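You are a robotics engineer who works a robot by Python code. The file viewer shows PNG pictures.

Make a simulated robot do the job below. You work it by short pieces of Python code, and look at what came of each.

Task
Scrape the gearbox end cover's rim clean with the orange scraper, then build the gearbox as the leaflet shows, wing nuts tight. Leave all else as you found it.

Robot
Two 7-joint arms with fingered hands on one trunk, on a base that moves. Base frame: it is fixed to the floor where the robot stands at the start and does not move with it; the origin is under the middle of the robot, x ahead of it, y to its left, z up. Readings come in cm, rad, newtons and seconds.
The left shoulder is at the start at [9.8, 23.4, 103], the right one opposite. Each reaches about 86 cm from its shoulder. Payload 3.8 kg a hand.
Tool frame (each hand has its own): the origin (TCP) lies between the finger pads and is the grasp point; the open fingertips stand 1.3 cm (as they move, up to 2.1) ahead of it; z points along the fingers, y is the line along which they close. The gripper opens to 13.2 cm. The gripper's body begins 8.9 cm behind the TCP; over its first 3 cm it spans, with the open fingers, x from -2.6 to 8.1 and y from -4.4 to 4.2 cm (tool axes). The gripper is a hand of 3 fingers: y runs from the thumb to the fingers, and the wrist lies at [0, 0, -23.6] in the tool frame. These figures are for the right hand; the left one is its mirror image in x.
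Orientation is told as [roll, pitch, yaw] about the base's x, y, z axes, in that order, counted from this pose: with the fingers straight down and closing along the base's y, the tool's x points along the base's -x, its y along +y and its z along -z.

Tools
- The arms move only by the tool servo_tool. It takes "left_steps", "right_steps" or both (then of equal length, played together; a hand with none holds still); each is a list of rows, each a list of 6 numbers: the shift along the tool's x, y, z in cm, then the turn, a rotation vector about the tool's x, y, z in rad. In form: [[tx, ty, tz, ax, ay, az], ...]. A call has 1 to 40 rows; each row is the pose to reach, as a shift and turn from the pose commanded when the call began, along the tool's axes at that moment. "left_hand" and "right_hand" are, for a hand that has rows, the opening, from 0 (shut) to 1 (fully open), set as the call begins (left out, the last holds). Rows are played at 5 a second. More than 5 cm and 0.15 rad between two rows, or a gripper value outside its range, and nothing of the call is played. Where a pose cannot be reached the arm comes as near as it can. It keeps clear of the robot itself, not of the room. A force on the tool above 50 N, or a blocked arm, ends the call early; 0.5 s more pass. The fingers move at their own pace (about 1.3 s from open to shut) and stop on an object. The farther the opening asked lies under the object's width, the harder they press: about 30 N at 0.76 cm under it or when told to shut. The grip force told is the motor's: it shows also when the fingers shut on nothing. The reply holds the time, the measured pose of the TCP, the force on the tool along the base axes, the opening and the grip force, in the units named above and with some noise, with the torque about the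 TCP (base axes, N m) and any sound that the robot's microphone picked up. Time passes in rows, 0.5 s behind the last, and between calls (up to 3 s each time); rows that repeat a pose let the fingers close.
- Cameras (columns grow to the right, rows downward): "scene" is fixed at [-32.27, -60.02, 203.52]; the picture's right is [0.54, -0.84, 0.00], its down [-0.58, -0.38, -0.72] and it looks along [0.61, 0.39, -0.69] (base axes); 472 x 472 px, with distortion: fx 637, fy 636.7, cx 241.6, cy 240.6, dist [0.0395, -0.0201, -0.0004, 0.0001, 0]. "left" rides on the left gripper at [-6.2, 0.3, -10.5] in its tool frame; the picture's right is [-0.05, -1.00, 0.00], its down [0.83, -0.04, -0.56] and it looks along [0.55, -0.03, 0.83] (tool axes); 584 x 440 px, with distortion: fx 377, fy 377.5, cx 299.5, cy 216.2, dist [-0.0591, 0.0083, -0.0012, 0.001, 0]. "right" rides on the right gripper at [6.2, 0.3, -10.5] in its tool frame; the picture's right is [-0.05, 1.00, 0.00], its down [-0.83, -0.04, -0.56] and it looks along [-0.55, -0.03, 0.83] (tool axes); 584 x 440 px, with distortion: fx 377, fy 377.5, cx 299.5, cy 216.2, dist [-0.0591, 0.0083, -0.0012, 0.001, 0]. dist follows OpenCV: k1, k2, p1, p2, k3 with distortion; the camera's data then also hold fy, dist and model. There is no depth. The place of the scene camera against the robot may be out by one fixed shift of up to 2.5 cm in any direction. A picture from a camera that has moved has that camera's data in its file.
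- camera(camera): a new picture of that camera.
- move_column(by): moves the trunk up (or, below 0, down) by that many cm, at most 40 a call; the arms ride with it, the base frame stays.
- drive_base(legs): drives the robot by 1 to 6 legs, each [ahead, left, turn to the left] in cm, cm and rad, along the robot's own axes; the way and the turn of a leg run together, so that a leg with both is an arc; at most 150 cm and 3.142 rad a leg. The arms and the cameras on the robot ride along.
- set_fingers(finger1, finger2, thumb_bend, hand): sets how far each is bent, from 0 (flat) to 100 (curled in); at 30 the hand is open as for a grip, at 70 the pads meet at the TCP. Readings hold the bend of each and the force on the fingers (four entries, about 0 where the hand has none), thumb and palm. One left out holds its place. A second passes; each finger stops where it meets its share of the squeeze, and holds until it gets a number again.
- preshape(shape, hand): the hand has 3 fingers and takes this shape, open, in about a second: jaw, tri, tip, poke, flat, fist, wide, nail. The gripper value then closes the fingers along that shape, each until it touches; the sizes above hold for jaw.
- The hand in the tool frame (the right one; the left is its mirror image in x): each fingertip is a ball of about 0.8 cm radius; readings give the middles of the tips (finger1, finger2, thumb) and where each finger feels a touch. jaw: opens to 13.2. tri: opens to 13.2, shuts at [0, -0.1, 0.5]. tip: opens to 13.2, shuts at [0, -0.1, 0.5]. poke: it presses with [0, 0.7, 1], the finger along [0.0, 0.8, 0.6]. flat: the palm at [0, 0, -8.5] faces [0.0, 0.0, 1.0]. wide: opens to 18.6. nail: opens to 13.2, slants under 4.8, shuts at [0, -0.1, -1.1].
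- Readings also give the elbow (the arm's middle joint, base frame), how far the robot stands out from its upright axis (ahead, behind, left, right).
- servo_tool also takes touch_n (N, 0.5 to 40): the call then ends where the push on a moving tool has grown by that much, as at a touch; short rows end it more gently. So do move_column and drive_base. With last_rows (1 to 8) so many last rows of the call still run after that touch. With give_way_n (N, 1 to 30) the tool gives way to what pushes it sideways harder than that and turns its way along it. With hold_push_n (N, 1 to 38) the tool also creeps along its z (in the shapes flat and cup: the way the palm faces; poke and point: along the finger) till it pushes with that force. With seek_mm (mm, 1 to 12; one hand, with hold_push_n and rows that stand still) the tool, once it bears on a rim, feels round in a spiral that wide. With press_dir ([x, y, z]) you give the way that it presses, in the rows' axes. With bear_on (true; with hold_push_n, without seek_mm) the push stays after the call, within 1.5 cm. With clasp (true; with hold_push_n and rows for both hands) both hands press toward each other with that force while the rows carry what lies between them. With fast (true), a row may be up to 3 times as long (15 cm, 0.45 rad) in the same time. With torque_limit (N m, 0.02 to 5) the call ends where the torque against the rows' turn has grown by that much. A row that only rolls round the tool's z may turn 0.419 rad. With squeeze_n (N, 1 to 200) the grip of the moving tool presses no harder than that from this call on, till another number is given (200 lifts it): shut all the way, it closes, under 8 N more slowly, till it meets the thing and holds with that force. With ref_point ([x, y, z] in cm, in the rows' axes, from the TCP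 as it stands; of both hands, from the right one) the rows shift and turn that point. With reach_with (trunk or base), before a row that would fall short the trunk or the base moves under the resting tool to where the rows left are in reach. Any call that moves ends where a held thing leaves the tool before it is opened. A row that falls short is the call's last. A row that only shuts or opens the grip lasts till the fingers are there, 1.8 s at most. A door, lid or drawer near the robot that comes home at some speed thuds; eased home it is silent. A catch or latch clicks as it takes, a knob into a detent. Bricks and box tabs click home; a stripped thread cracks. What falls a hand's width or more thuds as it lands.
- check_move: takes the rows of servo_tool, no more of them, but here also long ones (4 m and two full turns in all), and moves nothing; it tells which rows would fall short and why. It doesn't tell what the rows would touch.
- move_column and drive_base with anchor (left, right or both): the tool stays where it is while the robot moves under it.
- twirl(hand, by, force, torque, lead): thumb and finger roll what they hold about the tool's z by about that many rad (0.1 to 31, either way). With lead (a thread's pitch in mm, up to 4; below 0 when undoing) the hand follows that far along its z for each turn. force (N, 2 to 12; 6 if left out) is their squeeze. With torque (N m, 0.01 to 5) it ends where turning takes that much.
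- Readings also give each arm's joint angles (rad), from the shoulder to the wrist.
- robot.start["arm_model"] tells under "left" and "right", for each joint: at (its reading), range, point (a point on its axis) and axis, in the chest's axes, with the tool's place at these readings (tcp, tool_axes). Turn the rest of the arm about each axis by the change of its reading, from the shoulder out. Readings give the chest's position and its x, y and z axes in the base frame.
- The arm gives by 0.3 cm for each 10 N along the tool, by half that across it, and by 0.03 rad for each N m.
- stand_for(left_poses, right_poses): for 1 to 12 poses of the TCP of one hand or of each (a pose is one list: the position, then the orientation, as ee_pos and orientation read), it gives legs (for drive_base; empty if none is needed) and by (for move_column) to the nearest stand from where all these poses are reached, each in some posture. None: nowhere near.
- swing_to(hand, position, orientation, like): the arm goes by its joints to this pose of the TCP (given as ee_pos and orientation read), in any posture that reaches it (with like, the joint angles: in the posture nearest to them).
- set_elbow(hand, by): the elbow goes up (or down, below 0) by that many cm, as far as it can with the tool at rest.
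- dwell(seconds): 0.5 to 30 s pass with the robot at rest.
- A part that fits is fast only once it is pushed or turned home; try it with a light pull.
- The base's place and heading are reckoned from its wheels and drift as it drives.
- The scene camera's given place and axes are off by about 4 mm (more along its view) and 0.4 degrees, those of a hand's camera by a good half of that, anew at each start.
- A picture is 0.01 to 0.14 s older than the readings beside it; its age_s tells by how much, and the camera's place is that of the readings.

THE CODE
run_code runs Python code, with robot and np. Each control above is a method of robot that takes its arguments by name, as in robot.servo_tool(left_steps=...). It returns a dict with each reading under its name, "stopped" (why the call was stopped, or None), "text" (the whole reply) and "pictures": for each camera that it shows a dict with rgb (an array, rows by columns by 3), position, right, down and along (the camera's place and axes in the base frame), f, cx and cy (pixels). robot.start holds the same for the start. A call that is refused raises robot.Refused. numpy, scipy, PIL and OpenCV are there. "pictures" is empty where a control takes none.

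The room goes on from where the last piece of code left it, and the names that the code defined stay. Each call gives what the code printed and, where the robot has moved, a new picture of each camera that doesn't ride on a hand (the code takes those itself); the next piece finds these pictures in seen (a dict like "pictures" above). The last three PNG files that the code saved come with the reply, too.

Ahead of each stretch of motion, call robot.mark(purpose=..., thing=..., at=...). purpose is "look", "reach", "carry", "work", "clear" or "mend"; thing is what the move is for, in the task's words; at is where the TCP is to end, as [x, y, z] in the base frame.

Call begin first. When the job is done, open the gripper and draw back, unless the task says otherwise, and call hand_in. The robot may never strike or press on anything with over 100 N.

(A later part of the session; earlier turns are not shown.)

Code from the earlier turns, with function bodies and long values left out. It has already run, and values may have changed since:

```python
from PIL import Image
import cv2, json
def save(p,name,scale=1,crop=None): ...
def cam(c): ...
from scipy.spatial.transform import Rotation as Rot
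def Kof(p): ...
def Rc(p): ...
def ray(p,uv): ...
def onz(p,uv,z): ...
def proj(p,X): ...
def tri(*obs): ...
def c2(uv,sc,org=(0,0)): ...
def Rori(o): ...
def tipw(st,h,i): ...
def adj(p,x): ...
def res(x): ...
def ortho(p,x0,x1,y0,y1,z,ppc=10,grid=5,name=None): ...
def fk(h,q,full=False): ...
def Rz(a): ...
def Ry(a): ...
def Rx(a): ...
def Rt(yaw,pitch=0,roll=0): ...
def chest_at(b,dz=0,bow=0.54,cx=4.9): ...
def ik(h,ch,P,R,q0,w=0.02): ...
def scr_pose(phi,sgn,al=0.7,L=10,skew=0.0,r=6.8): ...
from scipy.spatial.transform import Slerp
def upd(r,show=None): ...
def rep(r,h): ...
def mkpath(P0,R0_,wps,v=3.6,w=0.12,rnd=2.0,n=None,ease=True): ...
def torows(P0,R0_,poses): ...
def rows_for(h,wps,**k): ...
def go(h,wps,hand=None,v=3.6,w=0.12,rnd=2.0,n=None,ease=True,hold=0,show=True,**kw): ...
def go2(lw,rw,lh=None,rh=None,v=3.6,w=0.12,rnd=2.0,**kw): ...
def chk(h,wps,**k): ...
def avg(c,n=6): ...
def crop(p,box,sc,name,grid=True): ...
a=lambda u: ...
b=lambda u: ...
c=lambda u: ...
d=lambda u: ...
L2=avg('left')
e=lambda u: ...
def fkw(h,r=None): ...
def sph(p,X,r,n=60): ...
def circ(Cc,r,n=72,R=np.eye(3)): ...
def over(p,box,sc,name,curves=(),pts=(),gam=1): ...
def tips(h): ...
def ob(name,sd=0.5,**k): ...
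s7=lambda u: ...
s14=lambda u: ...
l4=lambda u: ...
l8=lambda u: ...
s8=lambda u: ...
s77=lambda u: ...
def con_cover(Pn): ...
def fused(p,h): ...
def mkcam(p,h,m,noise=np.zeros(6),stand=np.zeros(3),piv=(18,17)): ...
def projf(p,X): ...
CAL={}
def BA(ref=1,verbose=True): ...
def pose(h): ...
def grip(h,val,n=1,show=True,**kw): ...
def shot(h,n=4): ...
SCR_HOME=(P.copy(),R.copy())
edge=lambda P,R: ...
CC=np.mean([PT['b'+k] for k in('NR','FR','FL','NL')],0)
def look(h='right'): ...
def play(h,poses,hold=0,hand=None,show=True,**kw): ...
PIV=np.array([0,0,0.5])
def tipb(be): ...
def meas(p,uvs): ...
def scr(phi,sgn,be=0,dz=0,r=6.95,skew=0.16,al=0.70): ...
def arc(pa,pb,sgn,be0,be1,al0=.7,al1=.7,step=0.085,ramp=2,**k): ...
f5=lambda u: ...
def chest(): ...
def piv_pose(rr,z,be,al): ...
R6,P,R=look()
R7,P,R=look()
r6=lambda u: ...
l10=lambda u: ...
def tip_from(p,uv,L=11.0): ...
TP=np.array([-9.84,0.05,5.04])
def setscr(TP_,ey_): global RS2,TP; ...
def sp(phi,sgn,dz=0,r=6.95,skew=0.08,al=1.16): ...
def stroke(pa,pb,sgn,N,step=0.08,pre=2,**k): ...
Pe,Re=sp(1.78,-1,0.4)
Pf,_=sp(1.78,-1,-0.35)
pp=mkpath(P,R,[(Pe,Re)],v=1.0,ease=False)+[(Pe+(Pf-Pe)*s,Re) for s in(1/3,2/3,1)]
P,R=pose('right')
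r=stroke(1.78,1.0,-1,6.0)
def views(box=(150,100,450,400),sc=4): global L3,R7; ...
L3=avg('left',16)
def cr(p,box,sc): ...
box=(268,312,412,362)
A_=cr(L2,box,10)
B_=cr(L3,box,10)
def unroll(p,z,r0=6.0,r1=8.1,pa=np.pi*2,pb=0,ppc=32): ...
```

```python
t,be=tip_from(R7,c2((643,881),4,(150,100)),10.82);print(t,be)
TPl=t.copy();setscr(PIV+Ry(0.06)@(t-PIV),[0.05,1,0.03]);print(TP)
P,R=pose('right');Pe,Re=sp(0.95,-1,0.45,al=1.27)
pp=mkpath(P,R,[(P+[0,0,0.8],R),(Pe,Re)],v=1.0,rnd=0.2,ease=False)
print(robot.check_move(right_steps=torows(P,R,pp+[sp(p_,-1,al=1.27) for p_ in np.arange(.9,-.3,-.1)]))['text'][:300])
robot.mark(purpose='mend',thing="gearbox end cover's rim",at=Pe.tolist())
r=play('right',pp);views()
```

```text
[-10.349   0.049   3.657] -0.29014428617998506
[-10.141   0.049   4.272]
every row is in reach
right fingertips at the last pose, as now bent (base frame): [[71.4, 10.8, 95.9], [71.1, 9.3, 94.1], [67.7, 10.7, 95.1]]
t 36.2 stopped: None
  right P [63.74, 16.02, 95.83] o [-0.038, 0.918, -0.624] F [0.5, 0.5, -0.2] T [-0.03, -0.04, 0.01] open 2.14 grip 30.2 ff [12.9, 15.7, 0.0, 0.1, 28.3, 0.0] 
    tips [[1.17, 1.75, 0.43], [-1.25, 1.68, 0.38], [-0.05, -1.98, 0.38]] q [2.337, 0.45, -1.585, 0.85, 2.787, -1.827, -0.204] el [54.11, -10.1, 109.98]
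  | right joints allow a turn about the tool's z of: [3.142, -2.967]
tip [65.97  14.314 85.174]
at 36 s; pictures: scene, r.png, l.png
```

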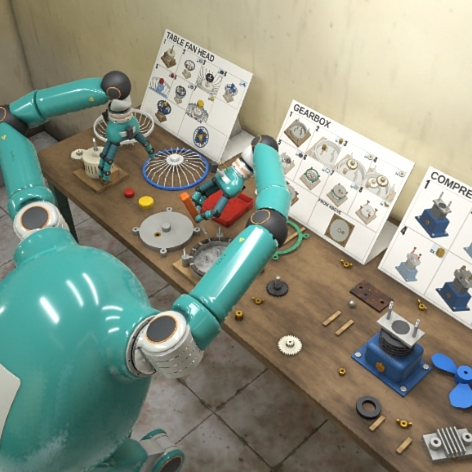

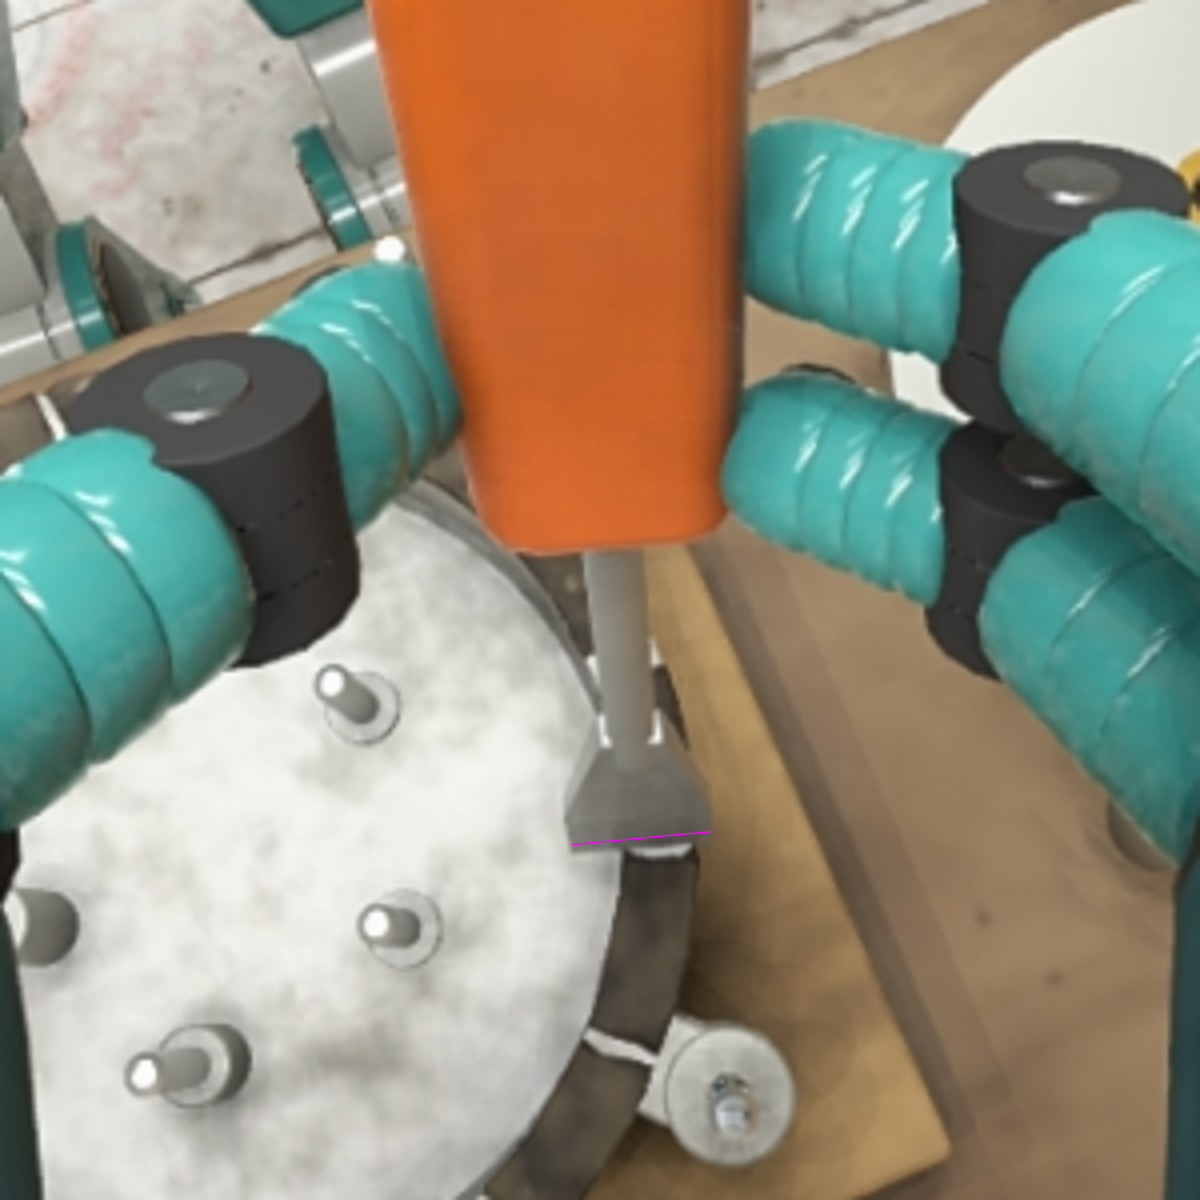

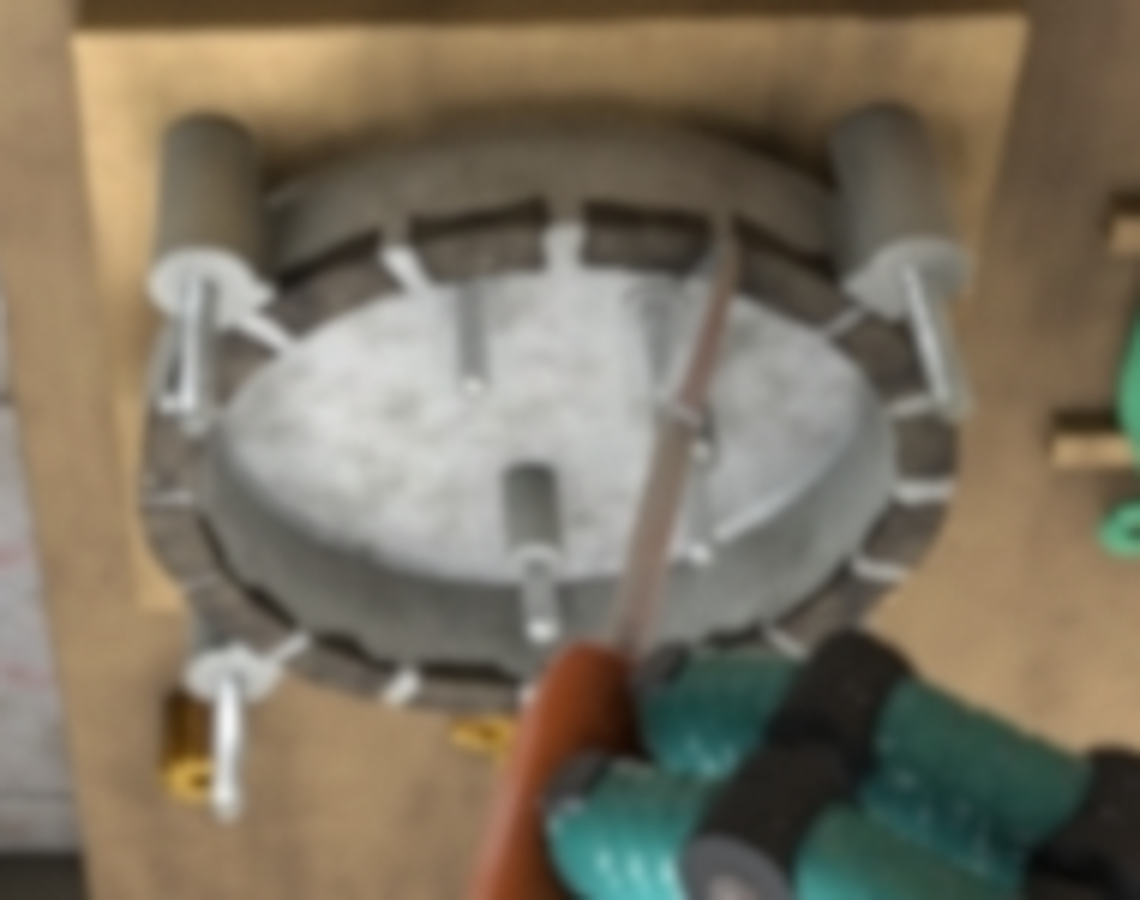

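```python
t,be=tip_from(R7,c2((641.5,845),4,(150,100)),10.82);setscr(t,[0.04,1,0.015])
r=stroke(0.97,0.05,-1,10.0,pre=4,al=1.27)
views()
```

```text
t 40.1 stopped: None
  right P [68.81, 12.12, 95.28] o [-0.021, 0.928, -1.495] F [-0.8, 0.1, 4.9] T [-0.08, 0.02, -0.02] open 2.14 grip 29.6 ff [13.3, 14.7, 0.0, 0.1, 28.3, 0.0] 
    tips [[1.21, 1.67, 0.47], [-1.25, 1.68, 0.38], [0.05, -1.81, 0.39]] q [2.3, 0.981, -1.599, 1.538, 2.723, -0.963, 0.37] el [47.94, -25.73, 111.89]
  | right joints allow a turn about the tool's z of: [2.618, -3.84]
tip [69.096  9.436 84.654]
at 40 s; pictures: scene, r.png, l.png
```

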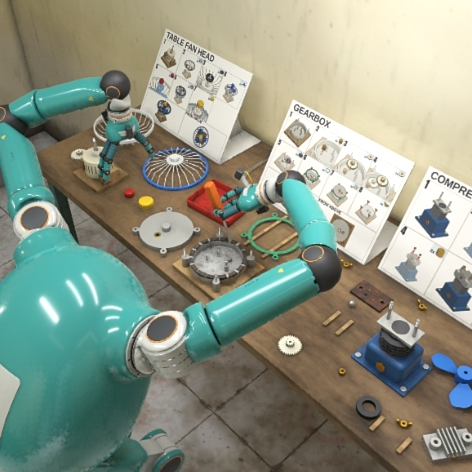

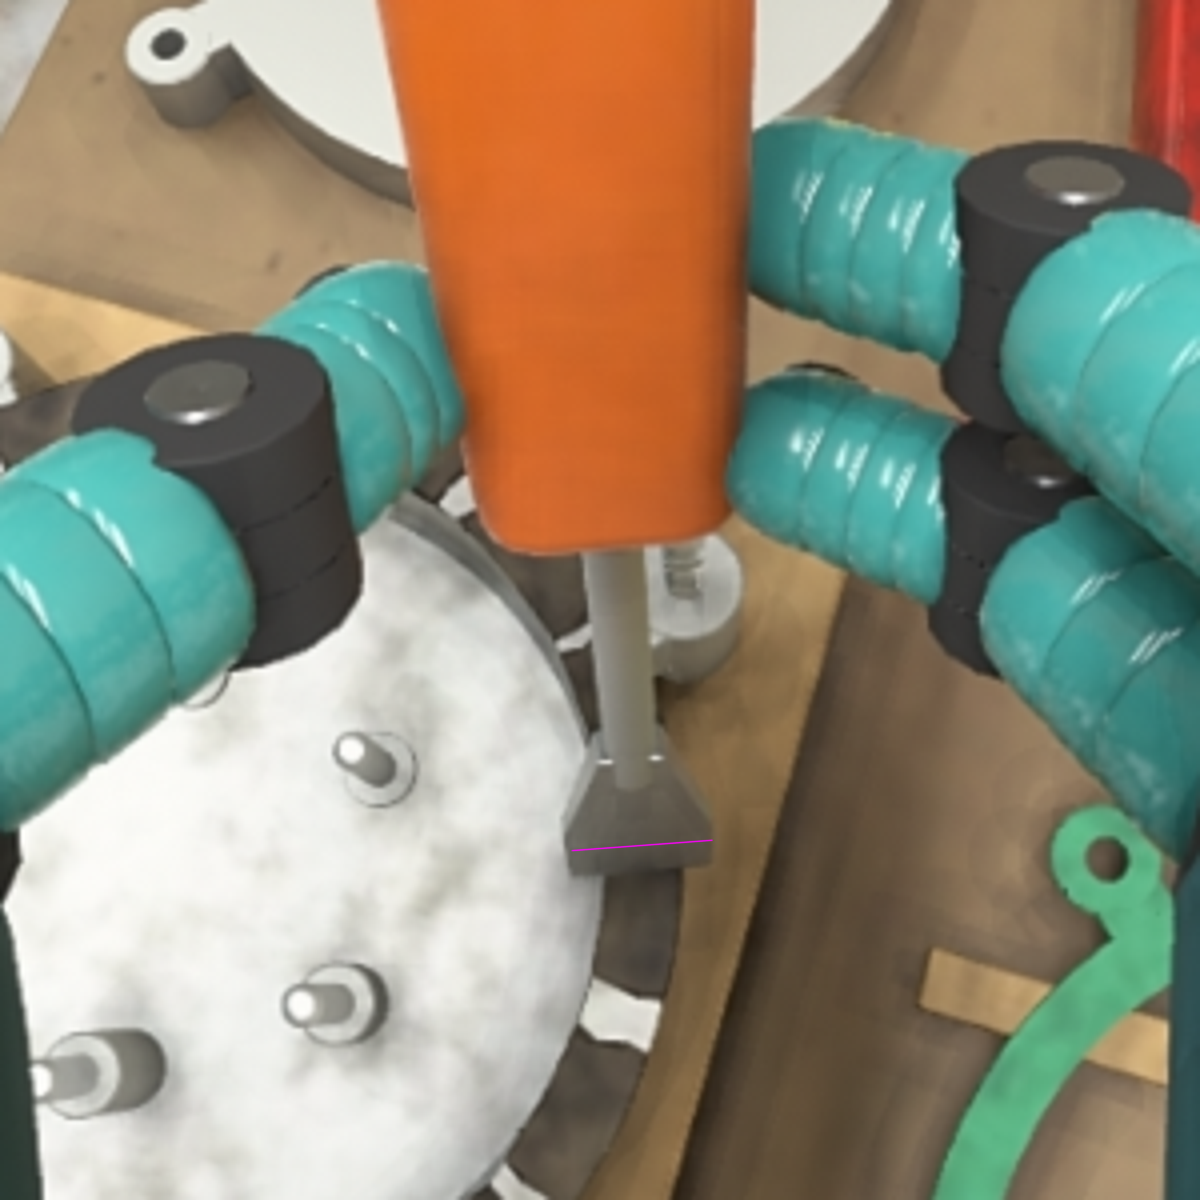

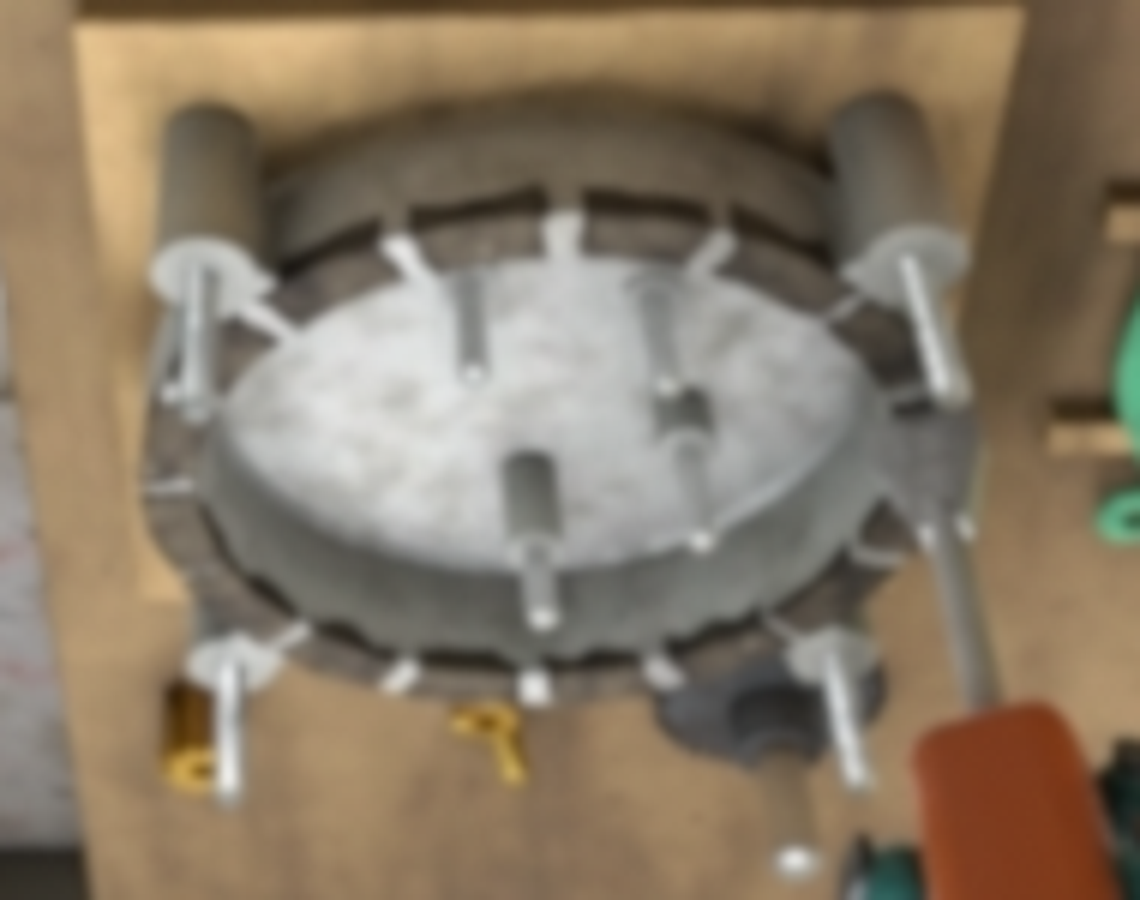

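```python
TPu=TP.copy()   # unloaded edge in the tool
def sp2(phi,sgn,al,db=0.0,dz=0,r=6.95,skew=0.1):
    M=Ry(-db);tp=PIV+M@(TPu-PIV);T=CC+[r*np.cos(phi),r*np.sin(phi),dz];R=Rt(phi+sgn*(np.pi/2-skew),al)@(M@RS2).T
    return T-R@tp,R
def onepass(pa,pb,sgn,al,db,step=.09,**k):
    n=int(np.ceil(abs(pb-pa)/step))
    return [sp2(pa,sgn,al,db*.5,**k),sp2(pa,sgn,al,db,**k)]+[sp2(pa+(pb-pa)*(i+1)/n,sgn,al,db,**k) for i in range(n)]
P,R=pose('right');Pe,Re=sp2(0.25,-1,.75+.12,0,0.3)
pp=mkpath(P,R,[(P+[0,0,0.8],R),(Pe,Re)],v=1.6,rnd=0.2,ease=False)+onepass(0.25,-0.35,-1,.75,.12)
robot.mark(purpose='work',thing="gearbox end cover's rim",at=pp[-1][0].tolist())
r=play('right',pp,hold=2);views()
```

```text
t 43.4 stopped: None
  right P [70.48, 13.66, 92.4] o [-0.004, 0.515, -1.866] F [0.0, -0.5, 1.7] T [-0.17, 0.01, 0.0] open 2.17 grip 30.4 ff [13.5, 16.2, 0.2, 0.0, 29.6, 0.0] 
    tips [[1.21, 1.67, 0.47], [-1.25, 1.68, 0.38], [0.05, -1.81, 0.39]] q [2.594, 0.831, -1.84, 1.621, 2.327, -0.838, 1.119] el [48.44, -19.26, 118.94]
  | right joints allow a turn about the tool's z of: [2.269, -4.363]
tip [68.711  7.05  83.806]
at 43 s; pictures: scene, r.png, l.png
```

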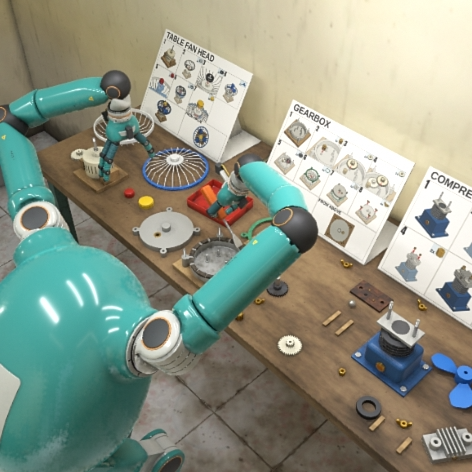

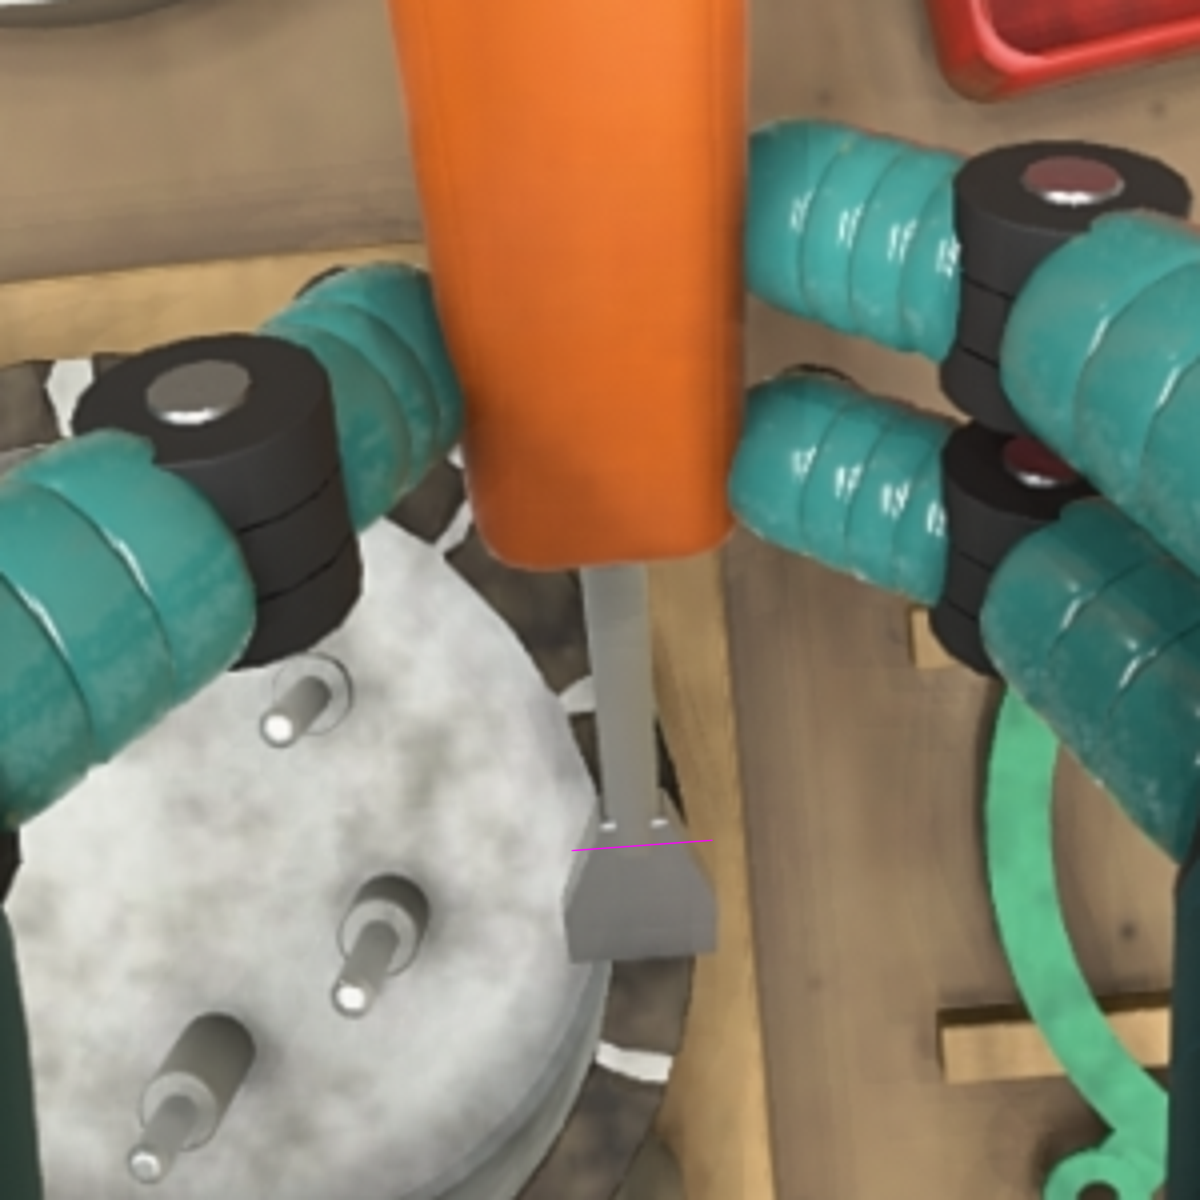

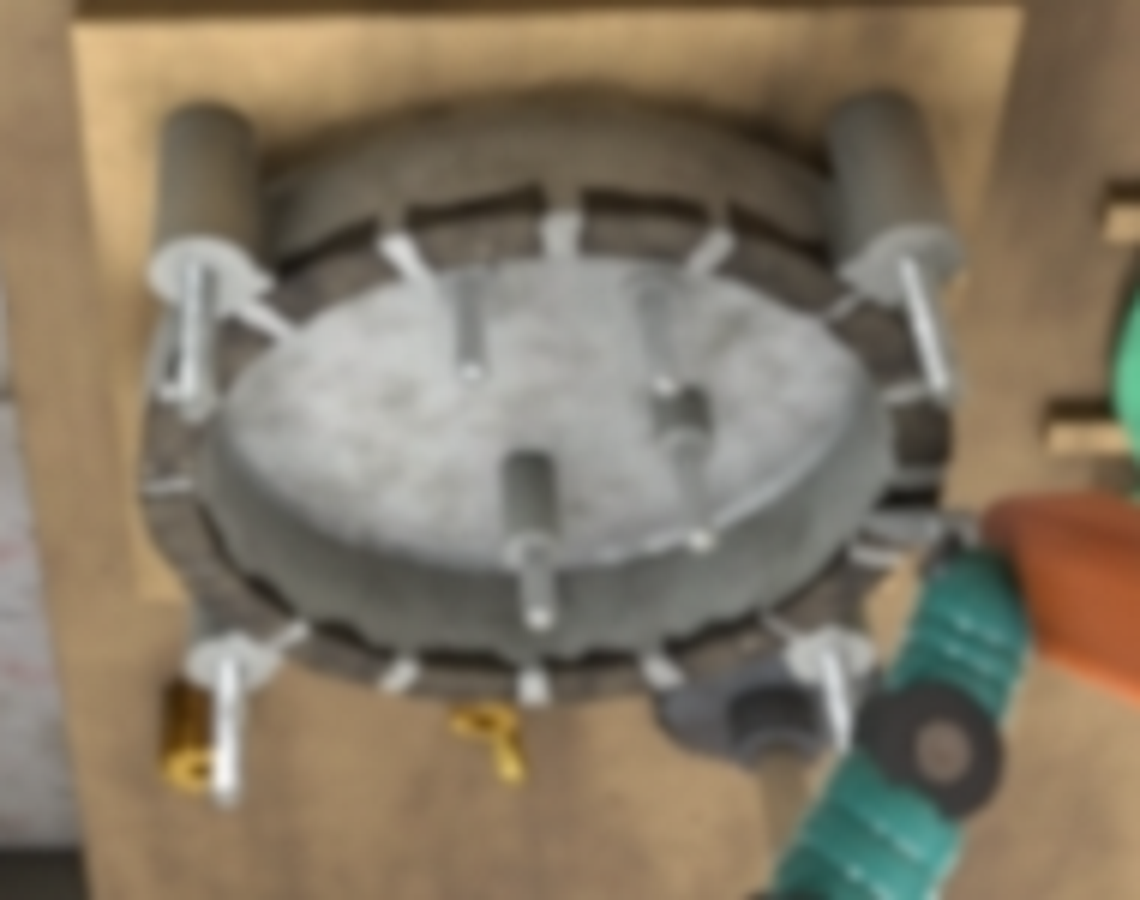

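```python
def scrub(pa,pb,sgn,al,db,n,m=5,**k):
    out=[]
    for i in range(n):
        out+=[sp2(pb+(pa-pb)*(j+1)/m,sgn,al,db,**k) for j in range(m)]+[sp2(pa+(pb-pa)*(j+1)/m,sgn,al,db,**k) for j in range(m)]
    return out
pp=scrub(0.2,-0.33,-1,.75,.13,3)
robot.mark(purpose='work',thing="gearbox end cover's rim",at=pp[-1][0].tolist())
r=play('right',pp);views()
```

```text
t 49.8 stopped: None
  right P [70.64, 13.49, 92.59] o [-0.009, 0.539, -1.852] F [-0.4, 0.1, 0.8] T [-0.1, 0.0, 0.03] open 2.17 grip 29.7 ff [15.0, 14.3, 0.1, 0.0, 29.1, 0.0] 
    tips [[1.21, 1.67, 0.47], [-1.22, 1.8, 0.32], [-0.02, -1.84, 0.21]] q [2.559, 0.848, -1.801, 1.627, 2.311, -0.84, 1.105] el [48.38, -20.38, 118.52]
  | right joints allow a turn about the tool's z of: [2.269, -4.363]
tip [68.892  7.224 83.81 ]
at 50 s; pictures: scene, r.png, l.png
```

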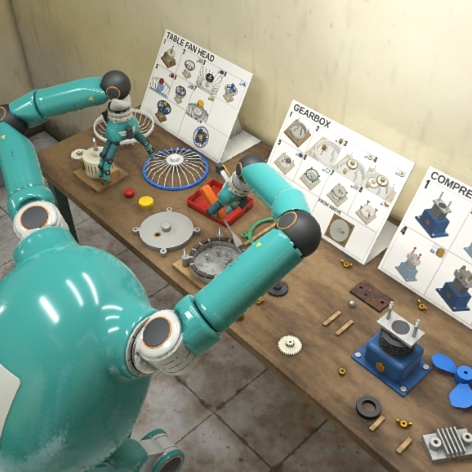

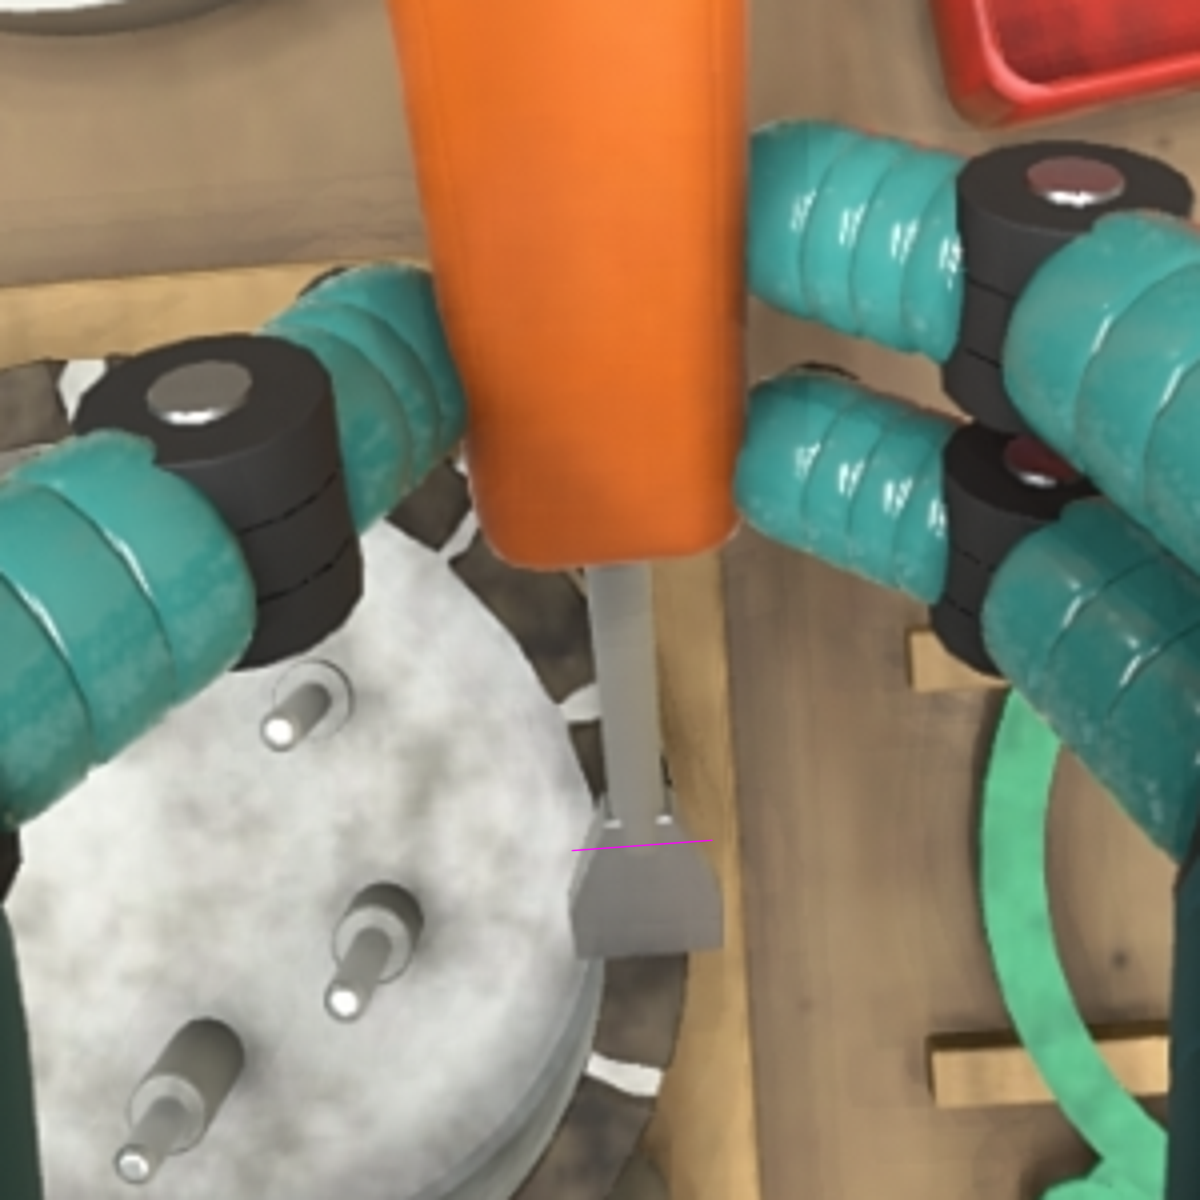

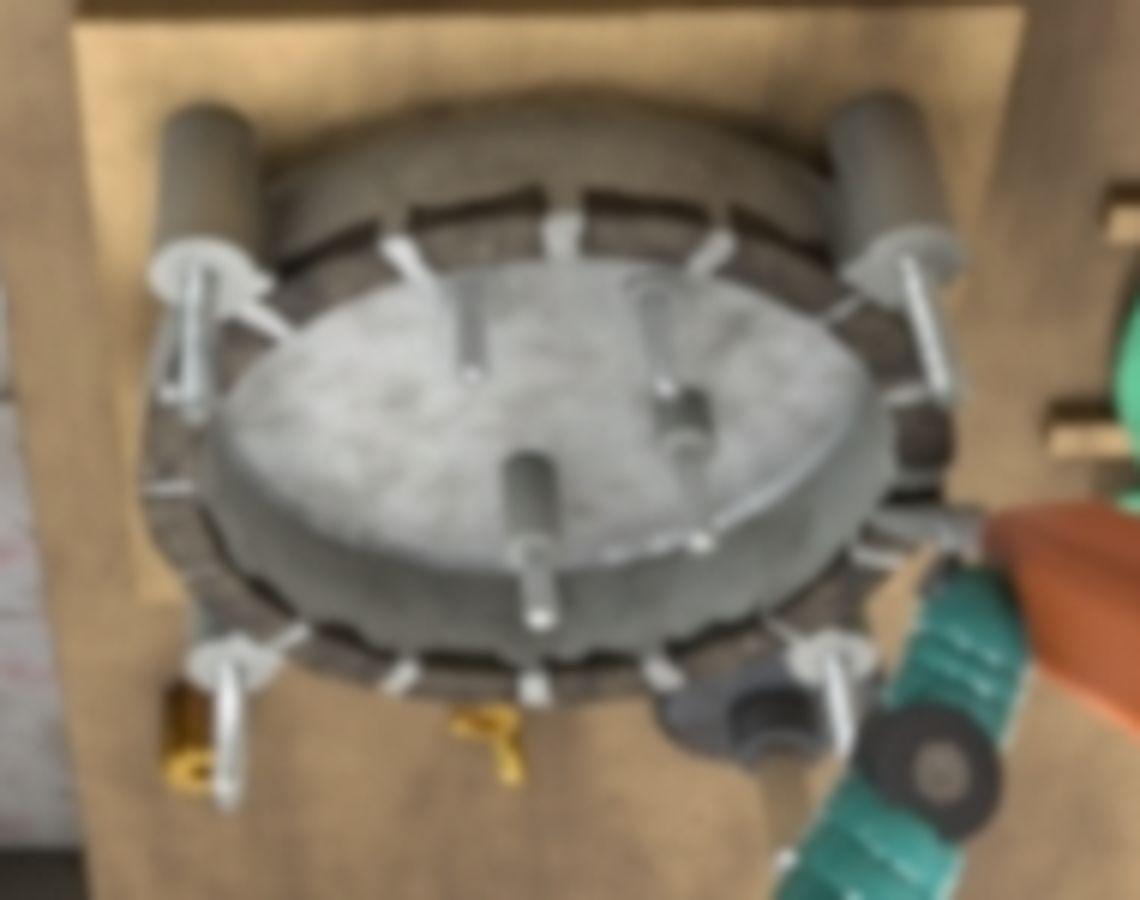

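```python
t,be=tip_from(R7,c2((650,952),4,(150,100)),10.82);print(t,be)
setscr(PIV+Ry(0.04)@(t-PIV),[0.04,1,0.015])
P,R=pose('right');Pe,Re=sp(0.56,-1,0.4,al=1.24,r=6.85)
pp=mkpath(P,R,[(P+[0,0,1.0],R),(Pe+[0,0,.5],Re),(Pe,Re)],v=1.6,rnd=0.2,ease=False)
print(robot.check_move(right_steps=torows(P,R,pp+[sp(p_,-1,al=1.24) for p_ in np.arange(.5,-.4,-.1)]))['text'][:300])
robot.mark(purpose='mend',thing="gearbox end cover's rim",at=Pe.tolist())
r=play('right',pp);views()
```

```text
[-10.606   0.111   2.639] -0.1931341765164888
every row is in reach
right fingertips at the last pose, as now bent (base frame): [[71.4, 10.4, 96.0], [71.1, 9.1, 94.0], [67.8, 10.5, 95.1]]
t 52.2 stopped: None
  right P [66.11, 15.26, 95.66] o [-0.038, 1.0, -0.989] F [-0.4, -0.4, -1.0] T [-0.01, -0.02, 0.02] open 2.18 grip 30.1 ff [15.7, 12.9, 0.0, 0.0, 28.6, 0.0] 
    tips [[1.22, 1.68, 0.38], [-1.24, 1.75, 0.48], [-0.02, -1.84, 0.21]] q [2.063, 0.623, -1.147, 1.103, 2.512, -1.59, 0.19] el [53.42, -17.64, 104.34]
  | right joints allow a turn about the tool's z of: [2.967, -3.491]
tip [67.777 12.656 85.187]
at 52 s; pictures: scene, r.png, l.png
```

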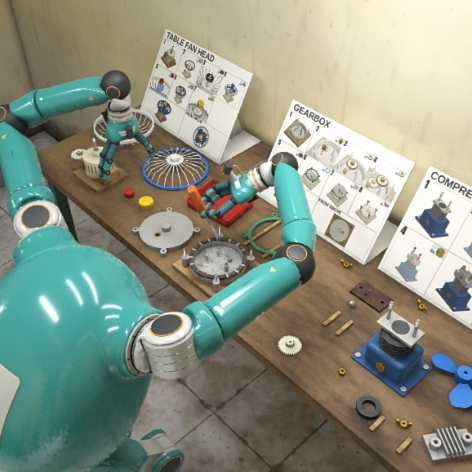

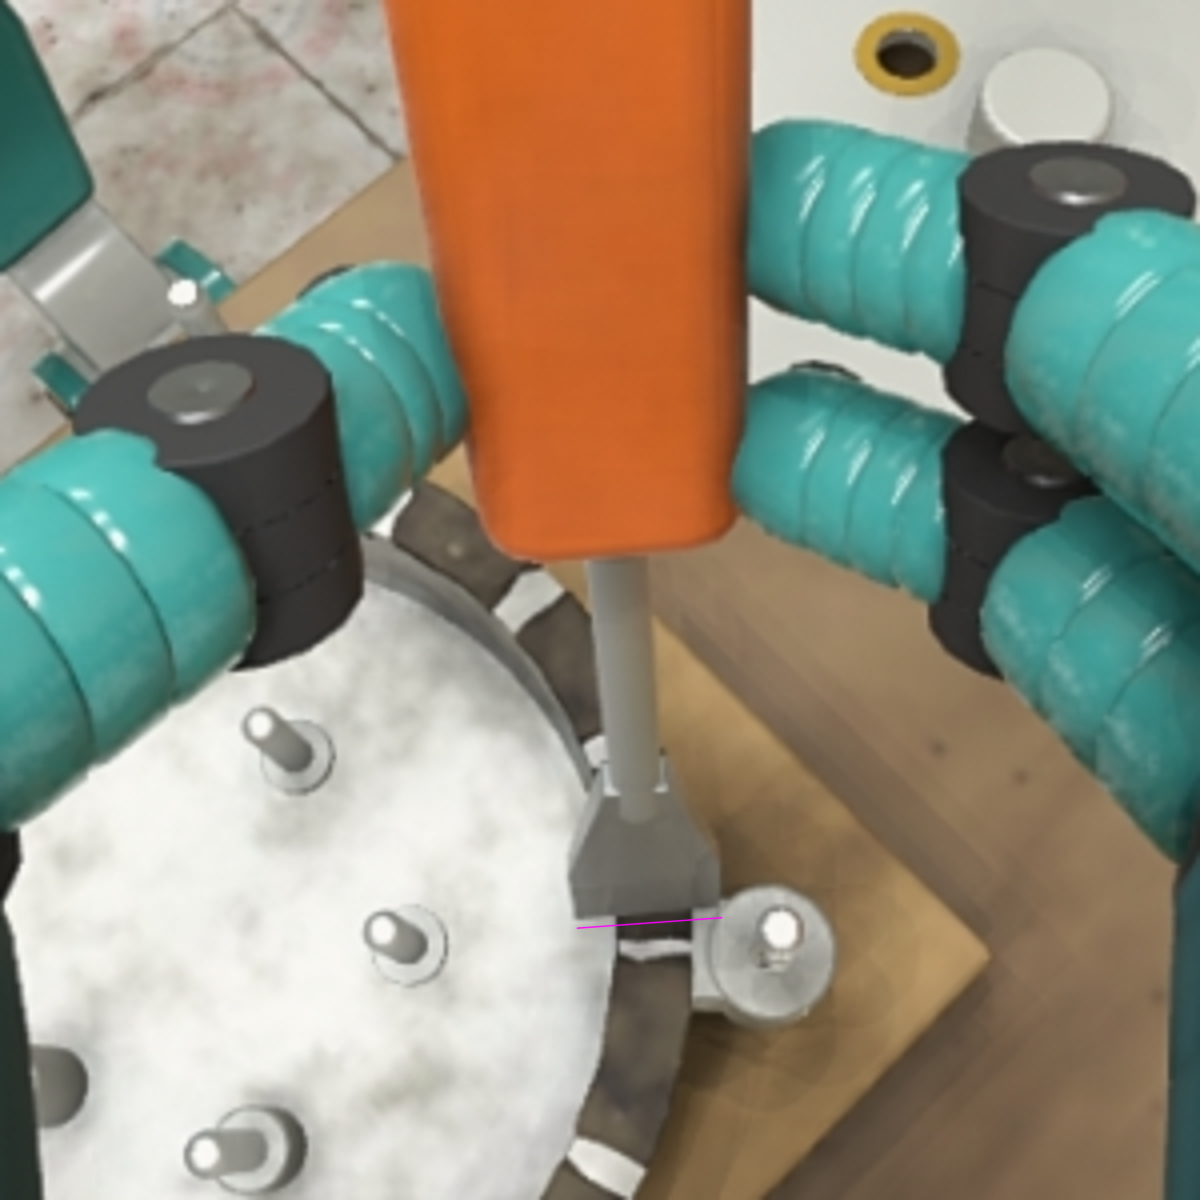

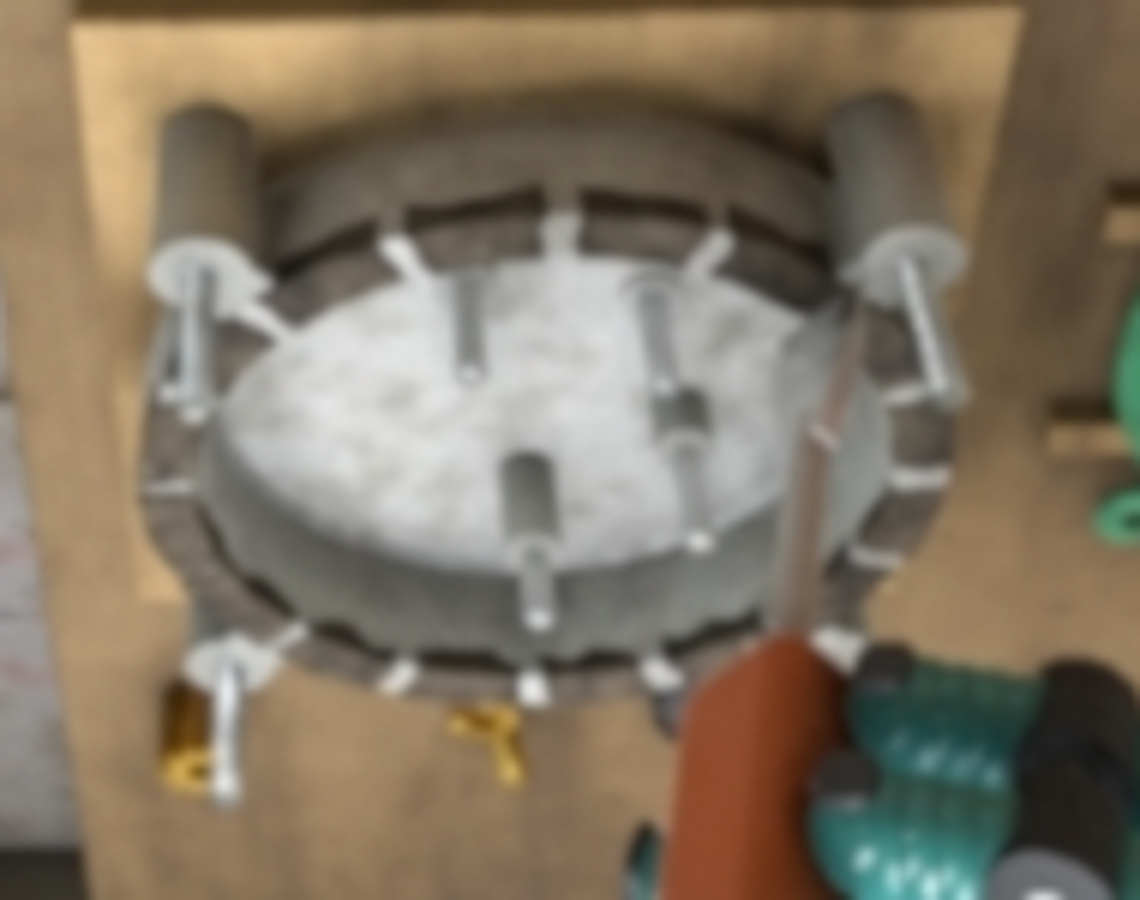

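```python
t,be=tip_from(R7,c2((647,913),4,(150,100)),10.82);setscr(t,[0.04,1,0.015])
r=stroke(0.58,-0.32,-1,14.0,pre=4,al=1.25,r=6.9,step=0.07)
views();print(r['text'][-300:])
```

```text
t 56.1 stopped: None
  right P [69.41, 9.44, 94.26] o [-0.046, 0.991, -1.883] F [-0.7, -0.4, 4.4] T [-0.23, 0.04, 0.02] open 2.2 grip 29.9 ff [14.9, 14.9, 0.0, 0.0, 30.1, 0.1] 
    tips [[1.22, 1.68, 0.38], [-1.24, 1.75, 0.48], [-0.02, -1.84, 0.21]] q [1.972, 1.147, -1.223, 1.843, 2.182, -0.716, 0.981] el [44.12, -31.47, 106.02]
  | right joints allow a turn about the tool's z of: [2.443, -4.189]
tip [68.465  6.499 83.787]
 turn about the tool's z of: [2.443, -4.189]
trunk travel left (down, up): [-32.4, 15.8]
robot x, y, heading: [18.19, 17.44, -0.232]
stands out: [57.5, 28.3, 59.1, 48.1]
chest position: [23.19, 16.22, 102.54]
chest axes: [[0.8356, -0.1953, -0.5134], [0.2276, 0.9738, -0.0001], [0.5, -0.1167, 0.8581]]
at 56 s; pictures: scene, r.png, l.png
```

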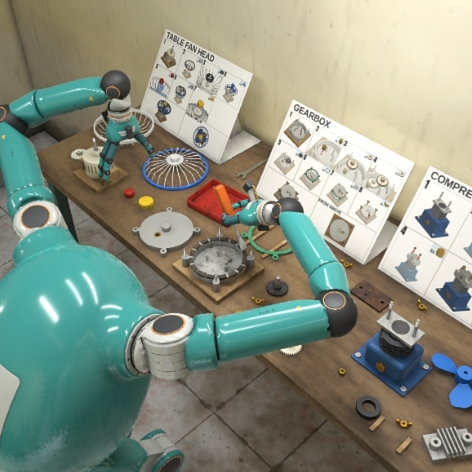

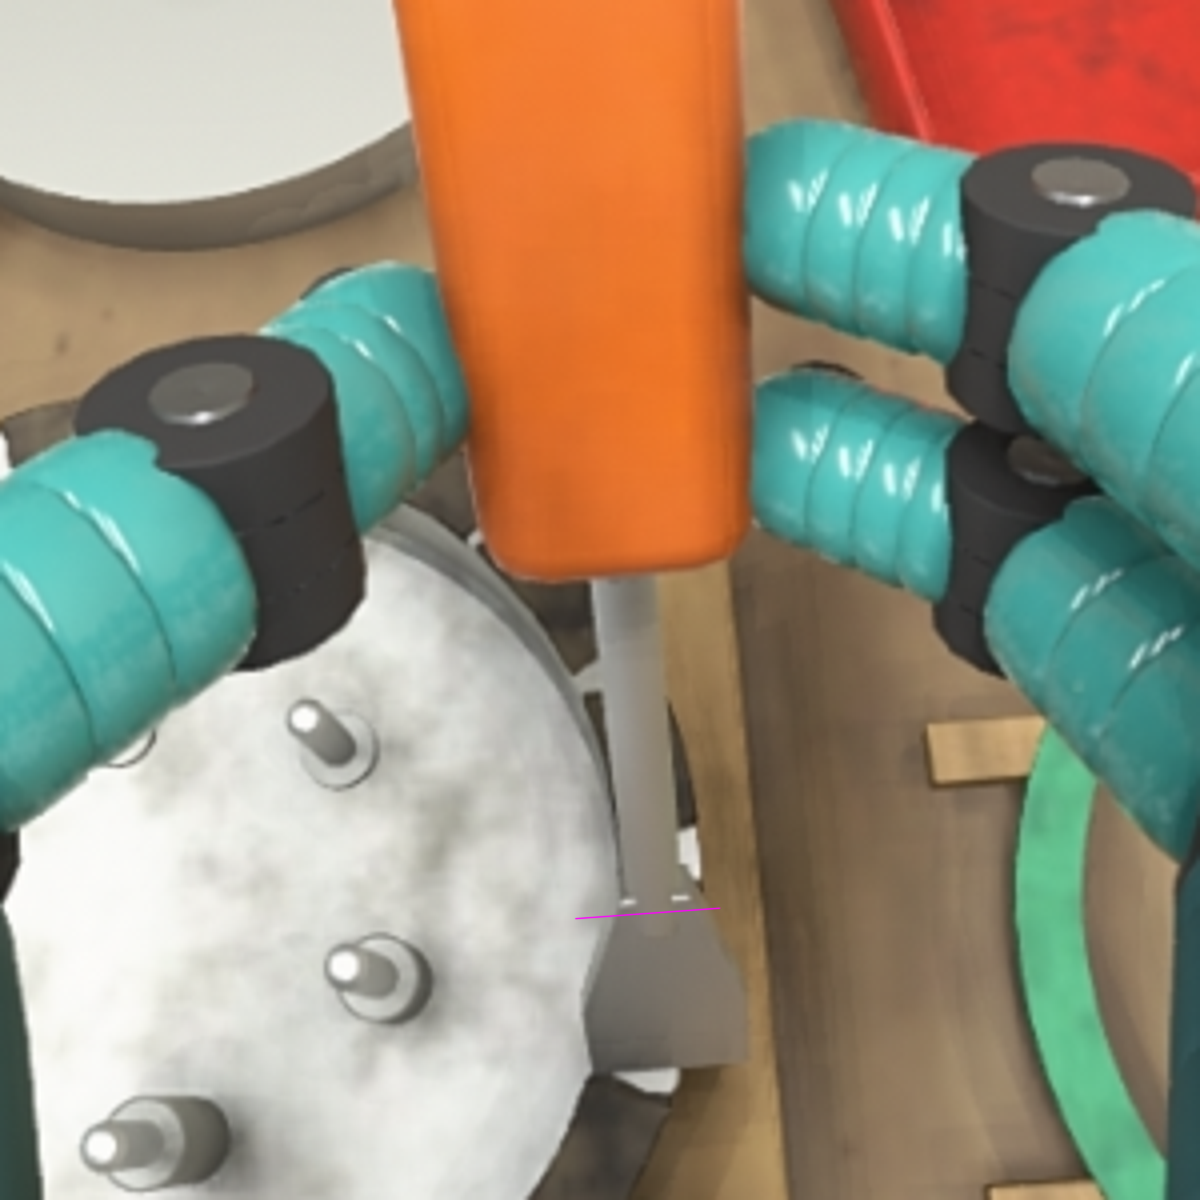

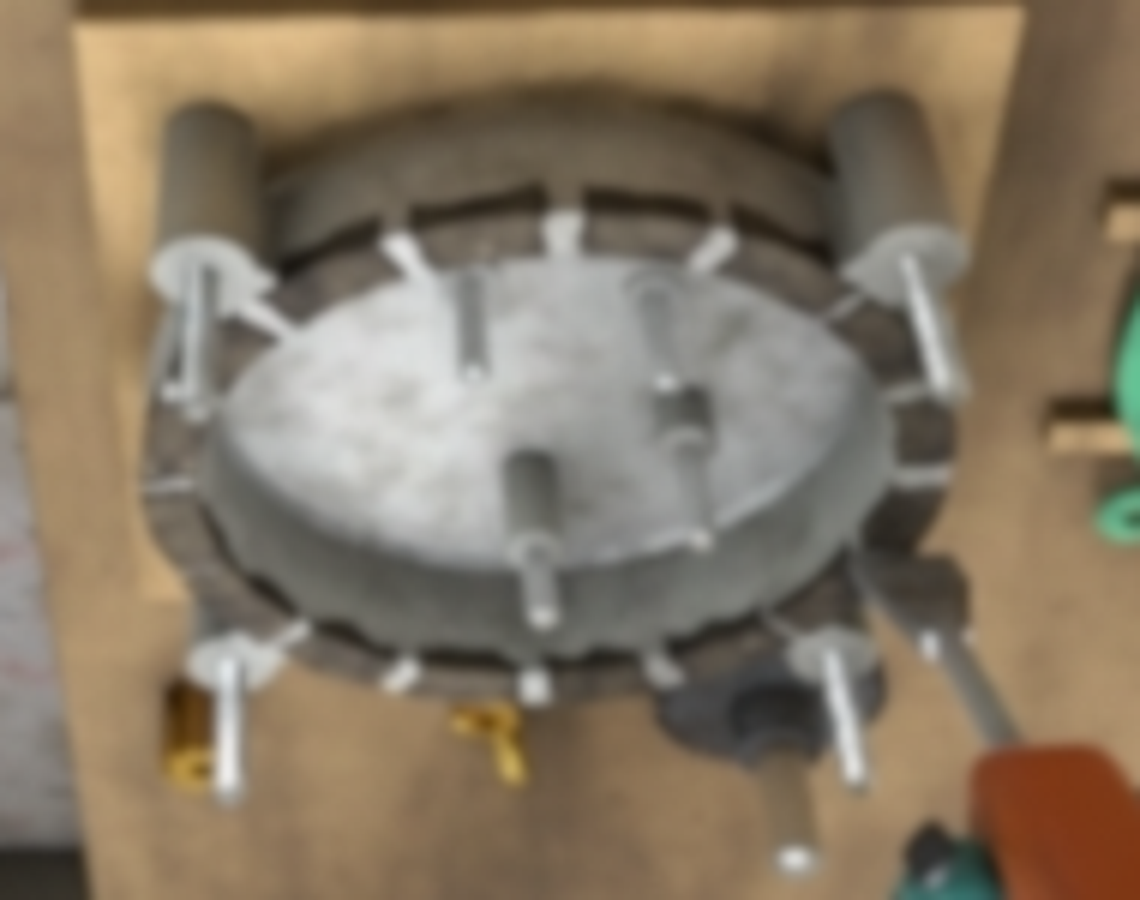

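```python
P,R=pose('right');Ph,Rh=SCR_HOME
Rm=Rt(-0.347,-0.12)
wps=[(P+[0,0,3.5],R),(np.array([64,-3,97.]),Slerp([0,1],Rot.from_matrix([R,Rm]))(0.55).as_matrix()),(np.array([58.8,-13.3,91]),Rm),(np.array([58.25,-13.8,85.5]),Rm)]
pp=mkpath(P,R,wps)
for p_,r_ in pp: print((p_+r_@tipb(-.12)).round(1),end=' ')
chk('right',wps)
robot.mark(purpose='mend',thing='orange scraper',at=[58.25,-13.8,85.5])
r=go('right',wps)
R7,P,R=look();over(R7,(150,100,450,400),4,'r.png');L3=shot('left');crop(L3,(250,290,440,440),6,'l.png')
```

```text
[68.2  5.1 85.3] [68.2  4.6 87. ] [68.4  2.7 87.8] [68.6  0.6 88.1] [68.8 -1.4 88.5] [69.1 -3.3 88.9] [69.3 -5.  89.4] [69.6 -6.7 89.9] [69.8 -8.2 90.5] [70.1 -9.6 91. ] [ 70.2 -10.9  91.3] [ 70.3 -12.1  91.2] [ 70.3 -13.2  91.1] [ 70.2 -14.2  91. ] [ 70.  -15.   90.9] [ 69.8 -15.8  90.7] [ 69.5 -16.4  90.4] [ 69.2 -16.9  88.7] [ 68.9 -17.2  86.2] [ 68.7 -17.3  84.9] every row is in reach
right fingertips at the last pose, as now bent (base frame): [[57.7, -11.9, 84.6], [60.0, -12.6, 84.8], [57.6, -15.6, 84.8]]
t 60.5 stopped: None
  right P [58.12, -13.94, 85.19] o [0.002, -0.121, -0.348] F [-0.1, -0.5, -0.8] T [-0.01, -0.03, 0.01] open 2.18 grip 30.0 ff [14.8, 13.2, 0.0, 0.0, 28.0, 0.0] 
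    tips [[1.22, 1.68, 0.38], [-1.24, 1.75, 0.48], [-0.02, -1.84, 0.21]] q [2.014, 1.443, -1.255, 2.187, 1.662, -1.513, -0.234] el [36.58, -36.24, 108.88]
  | right joints allow a turn about the tool's z of: [3.142, -2.793]
at 61 s; pictures: scene, r.png, l.png
```

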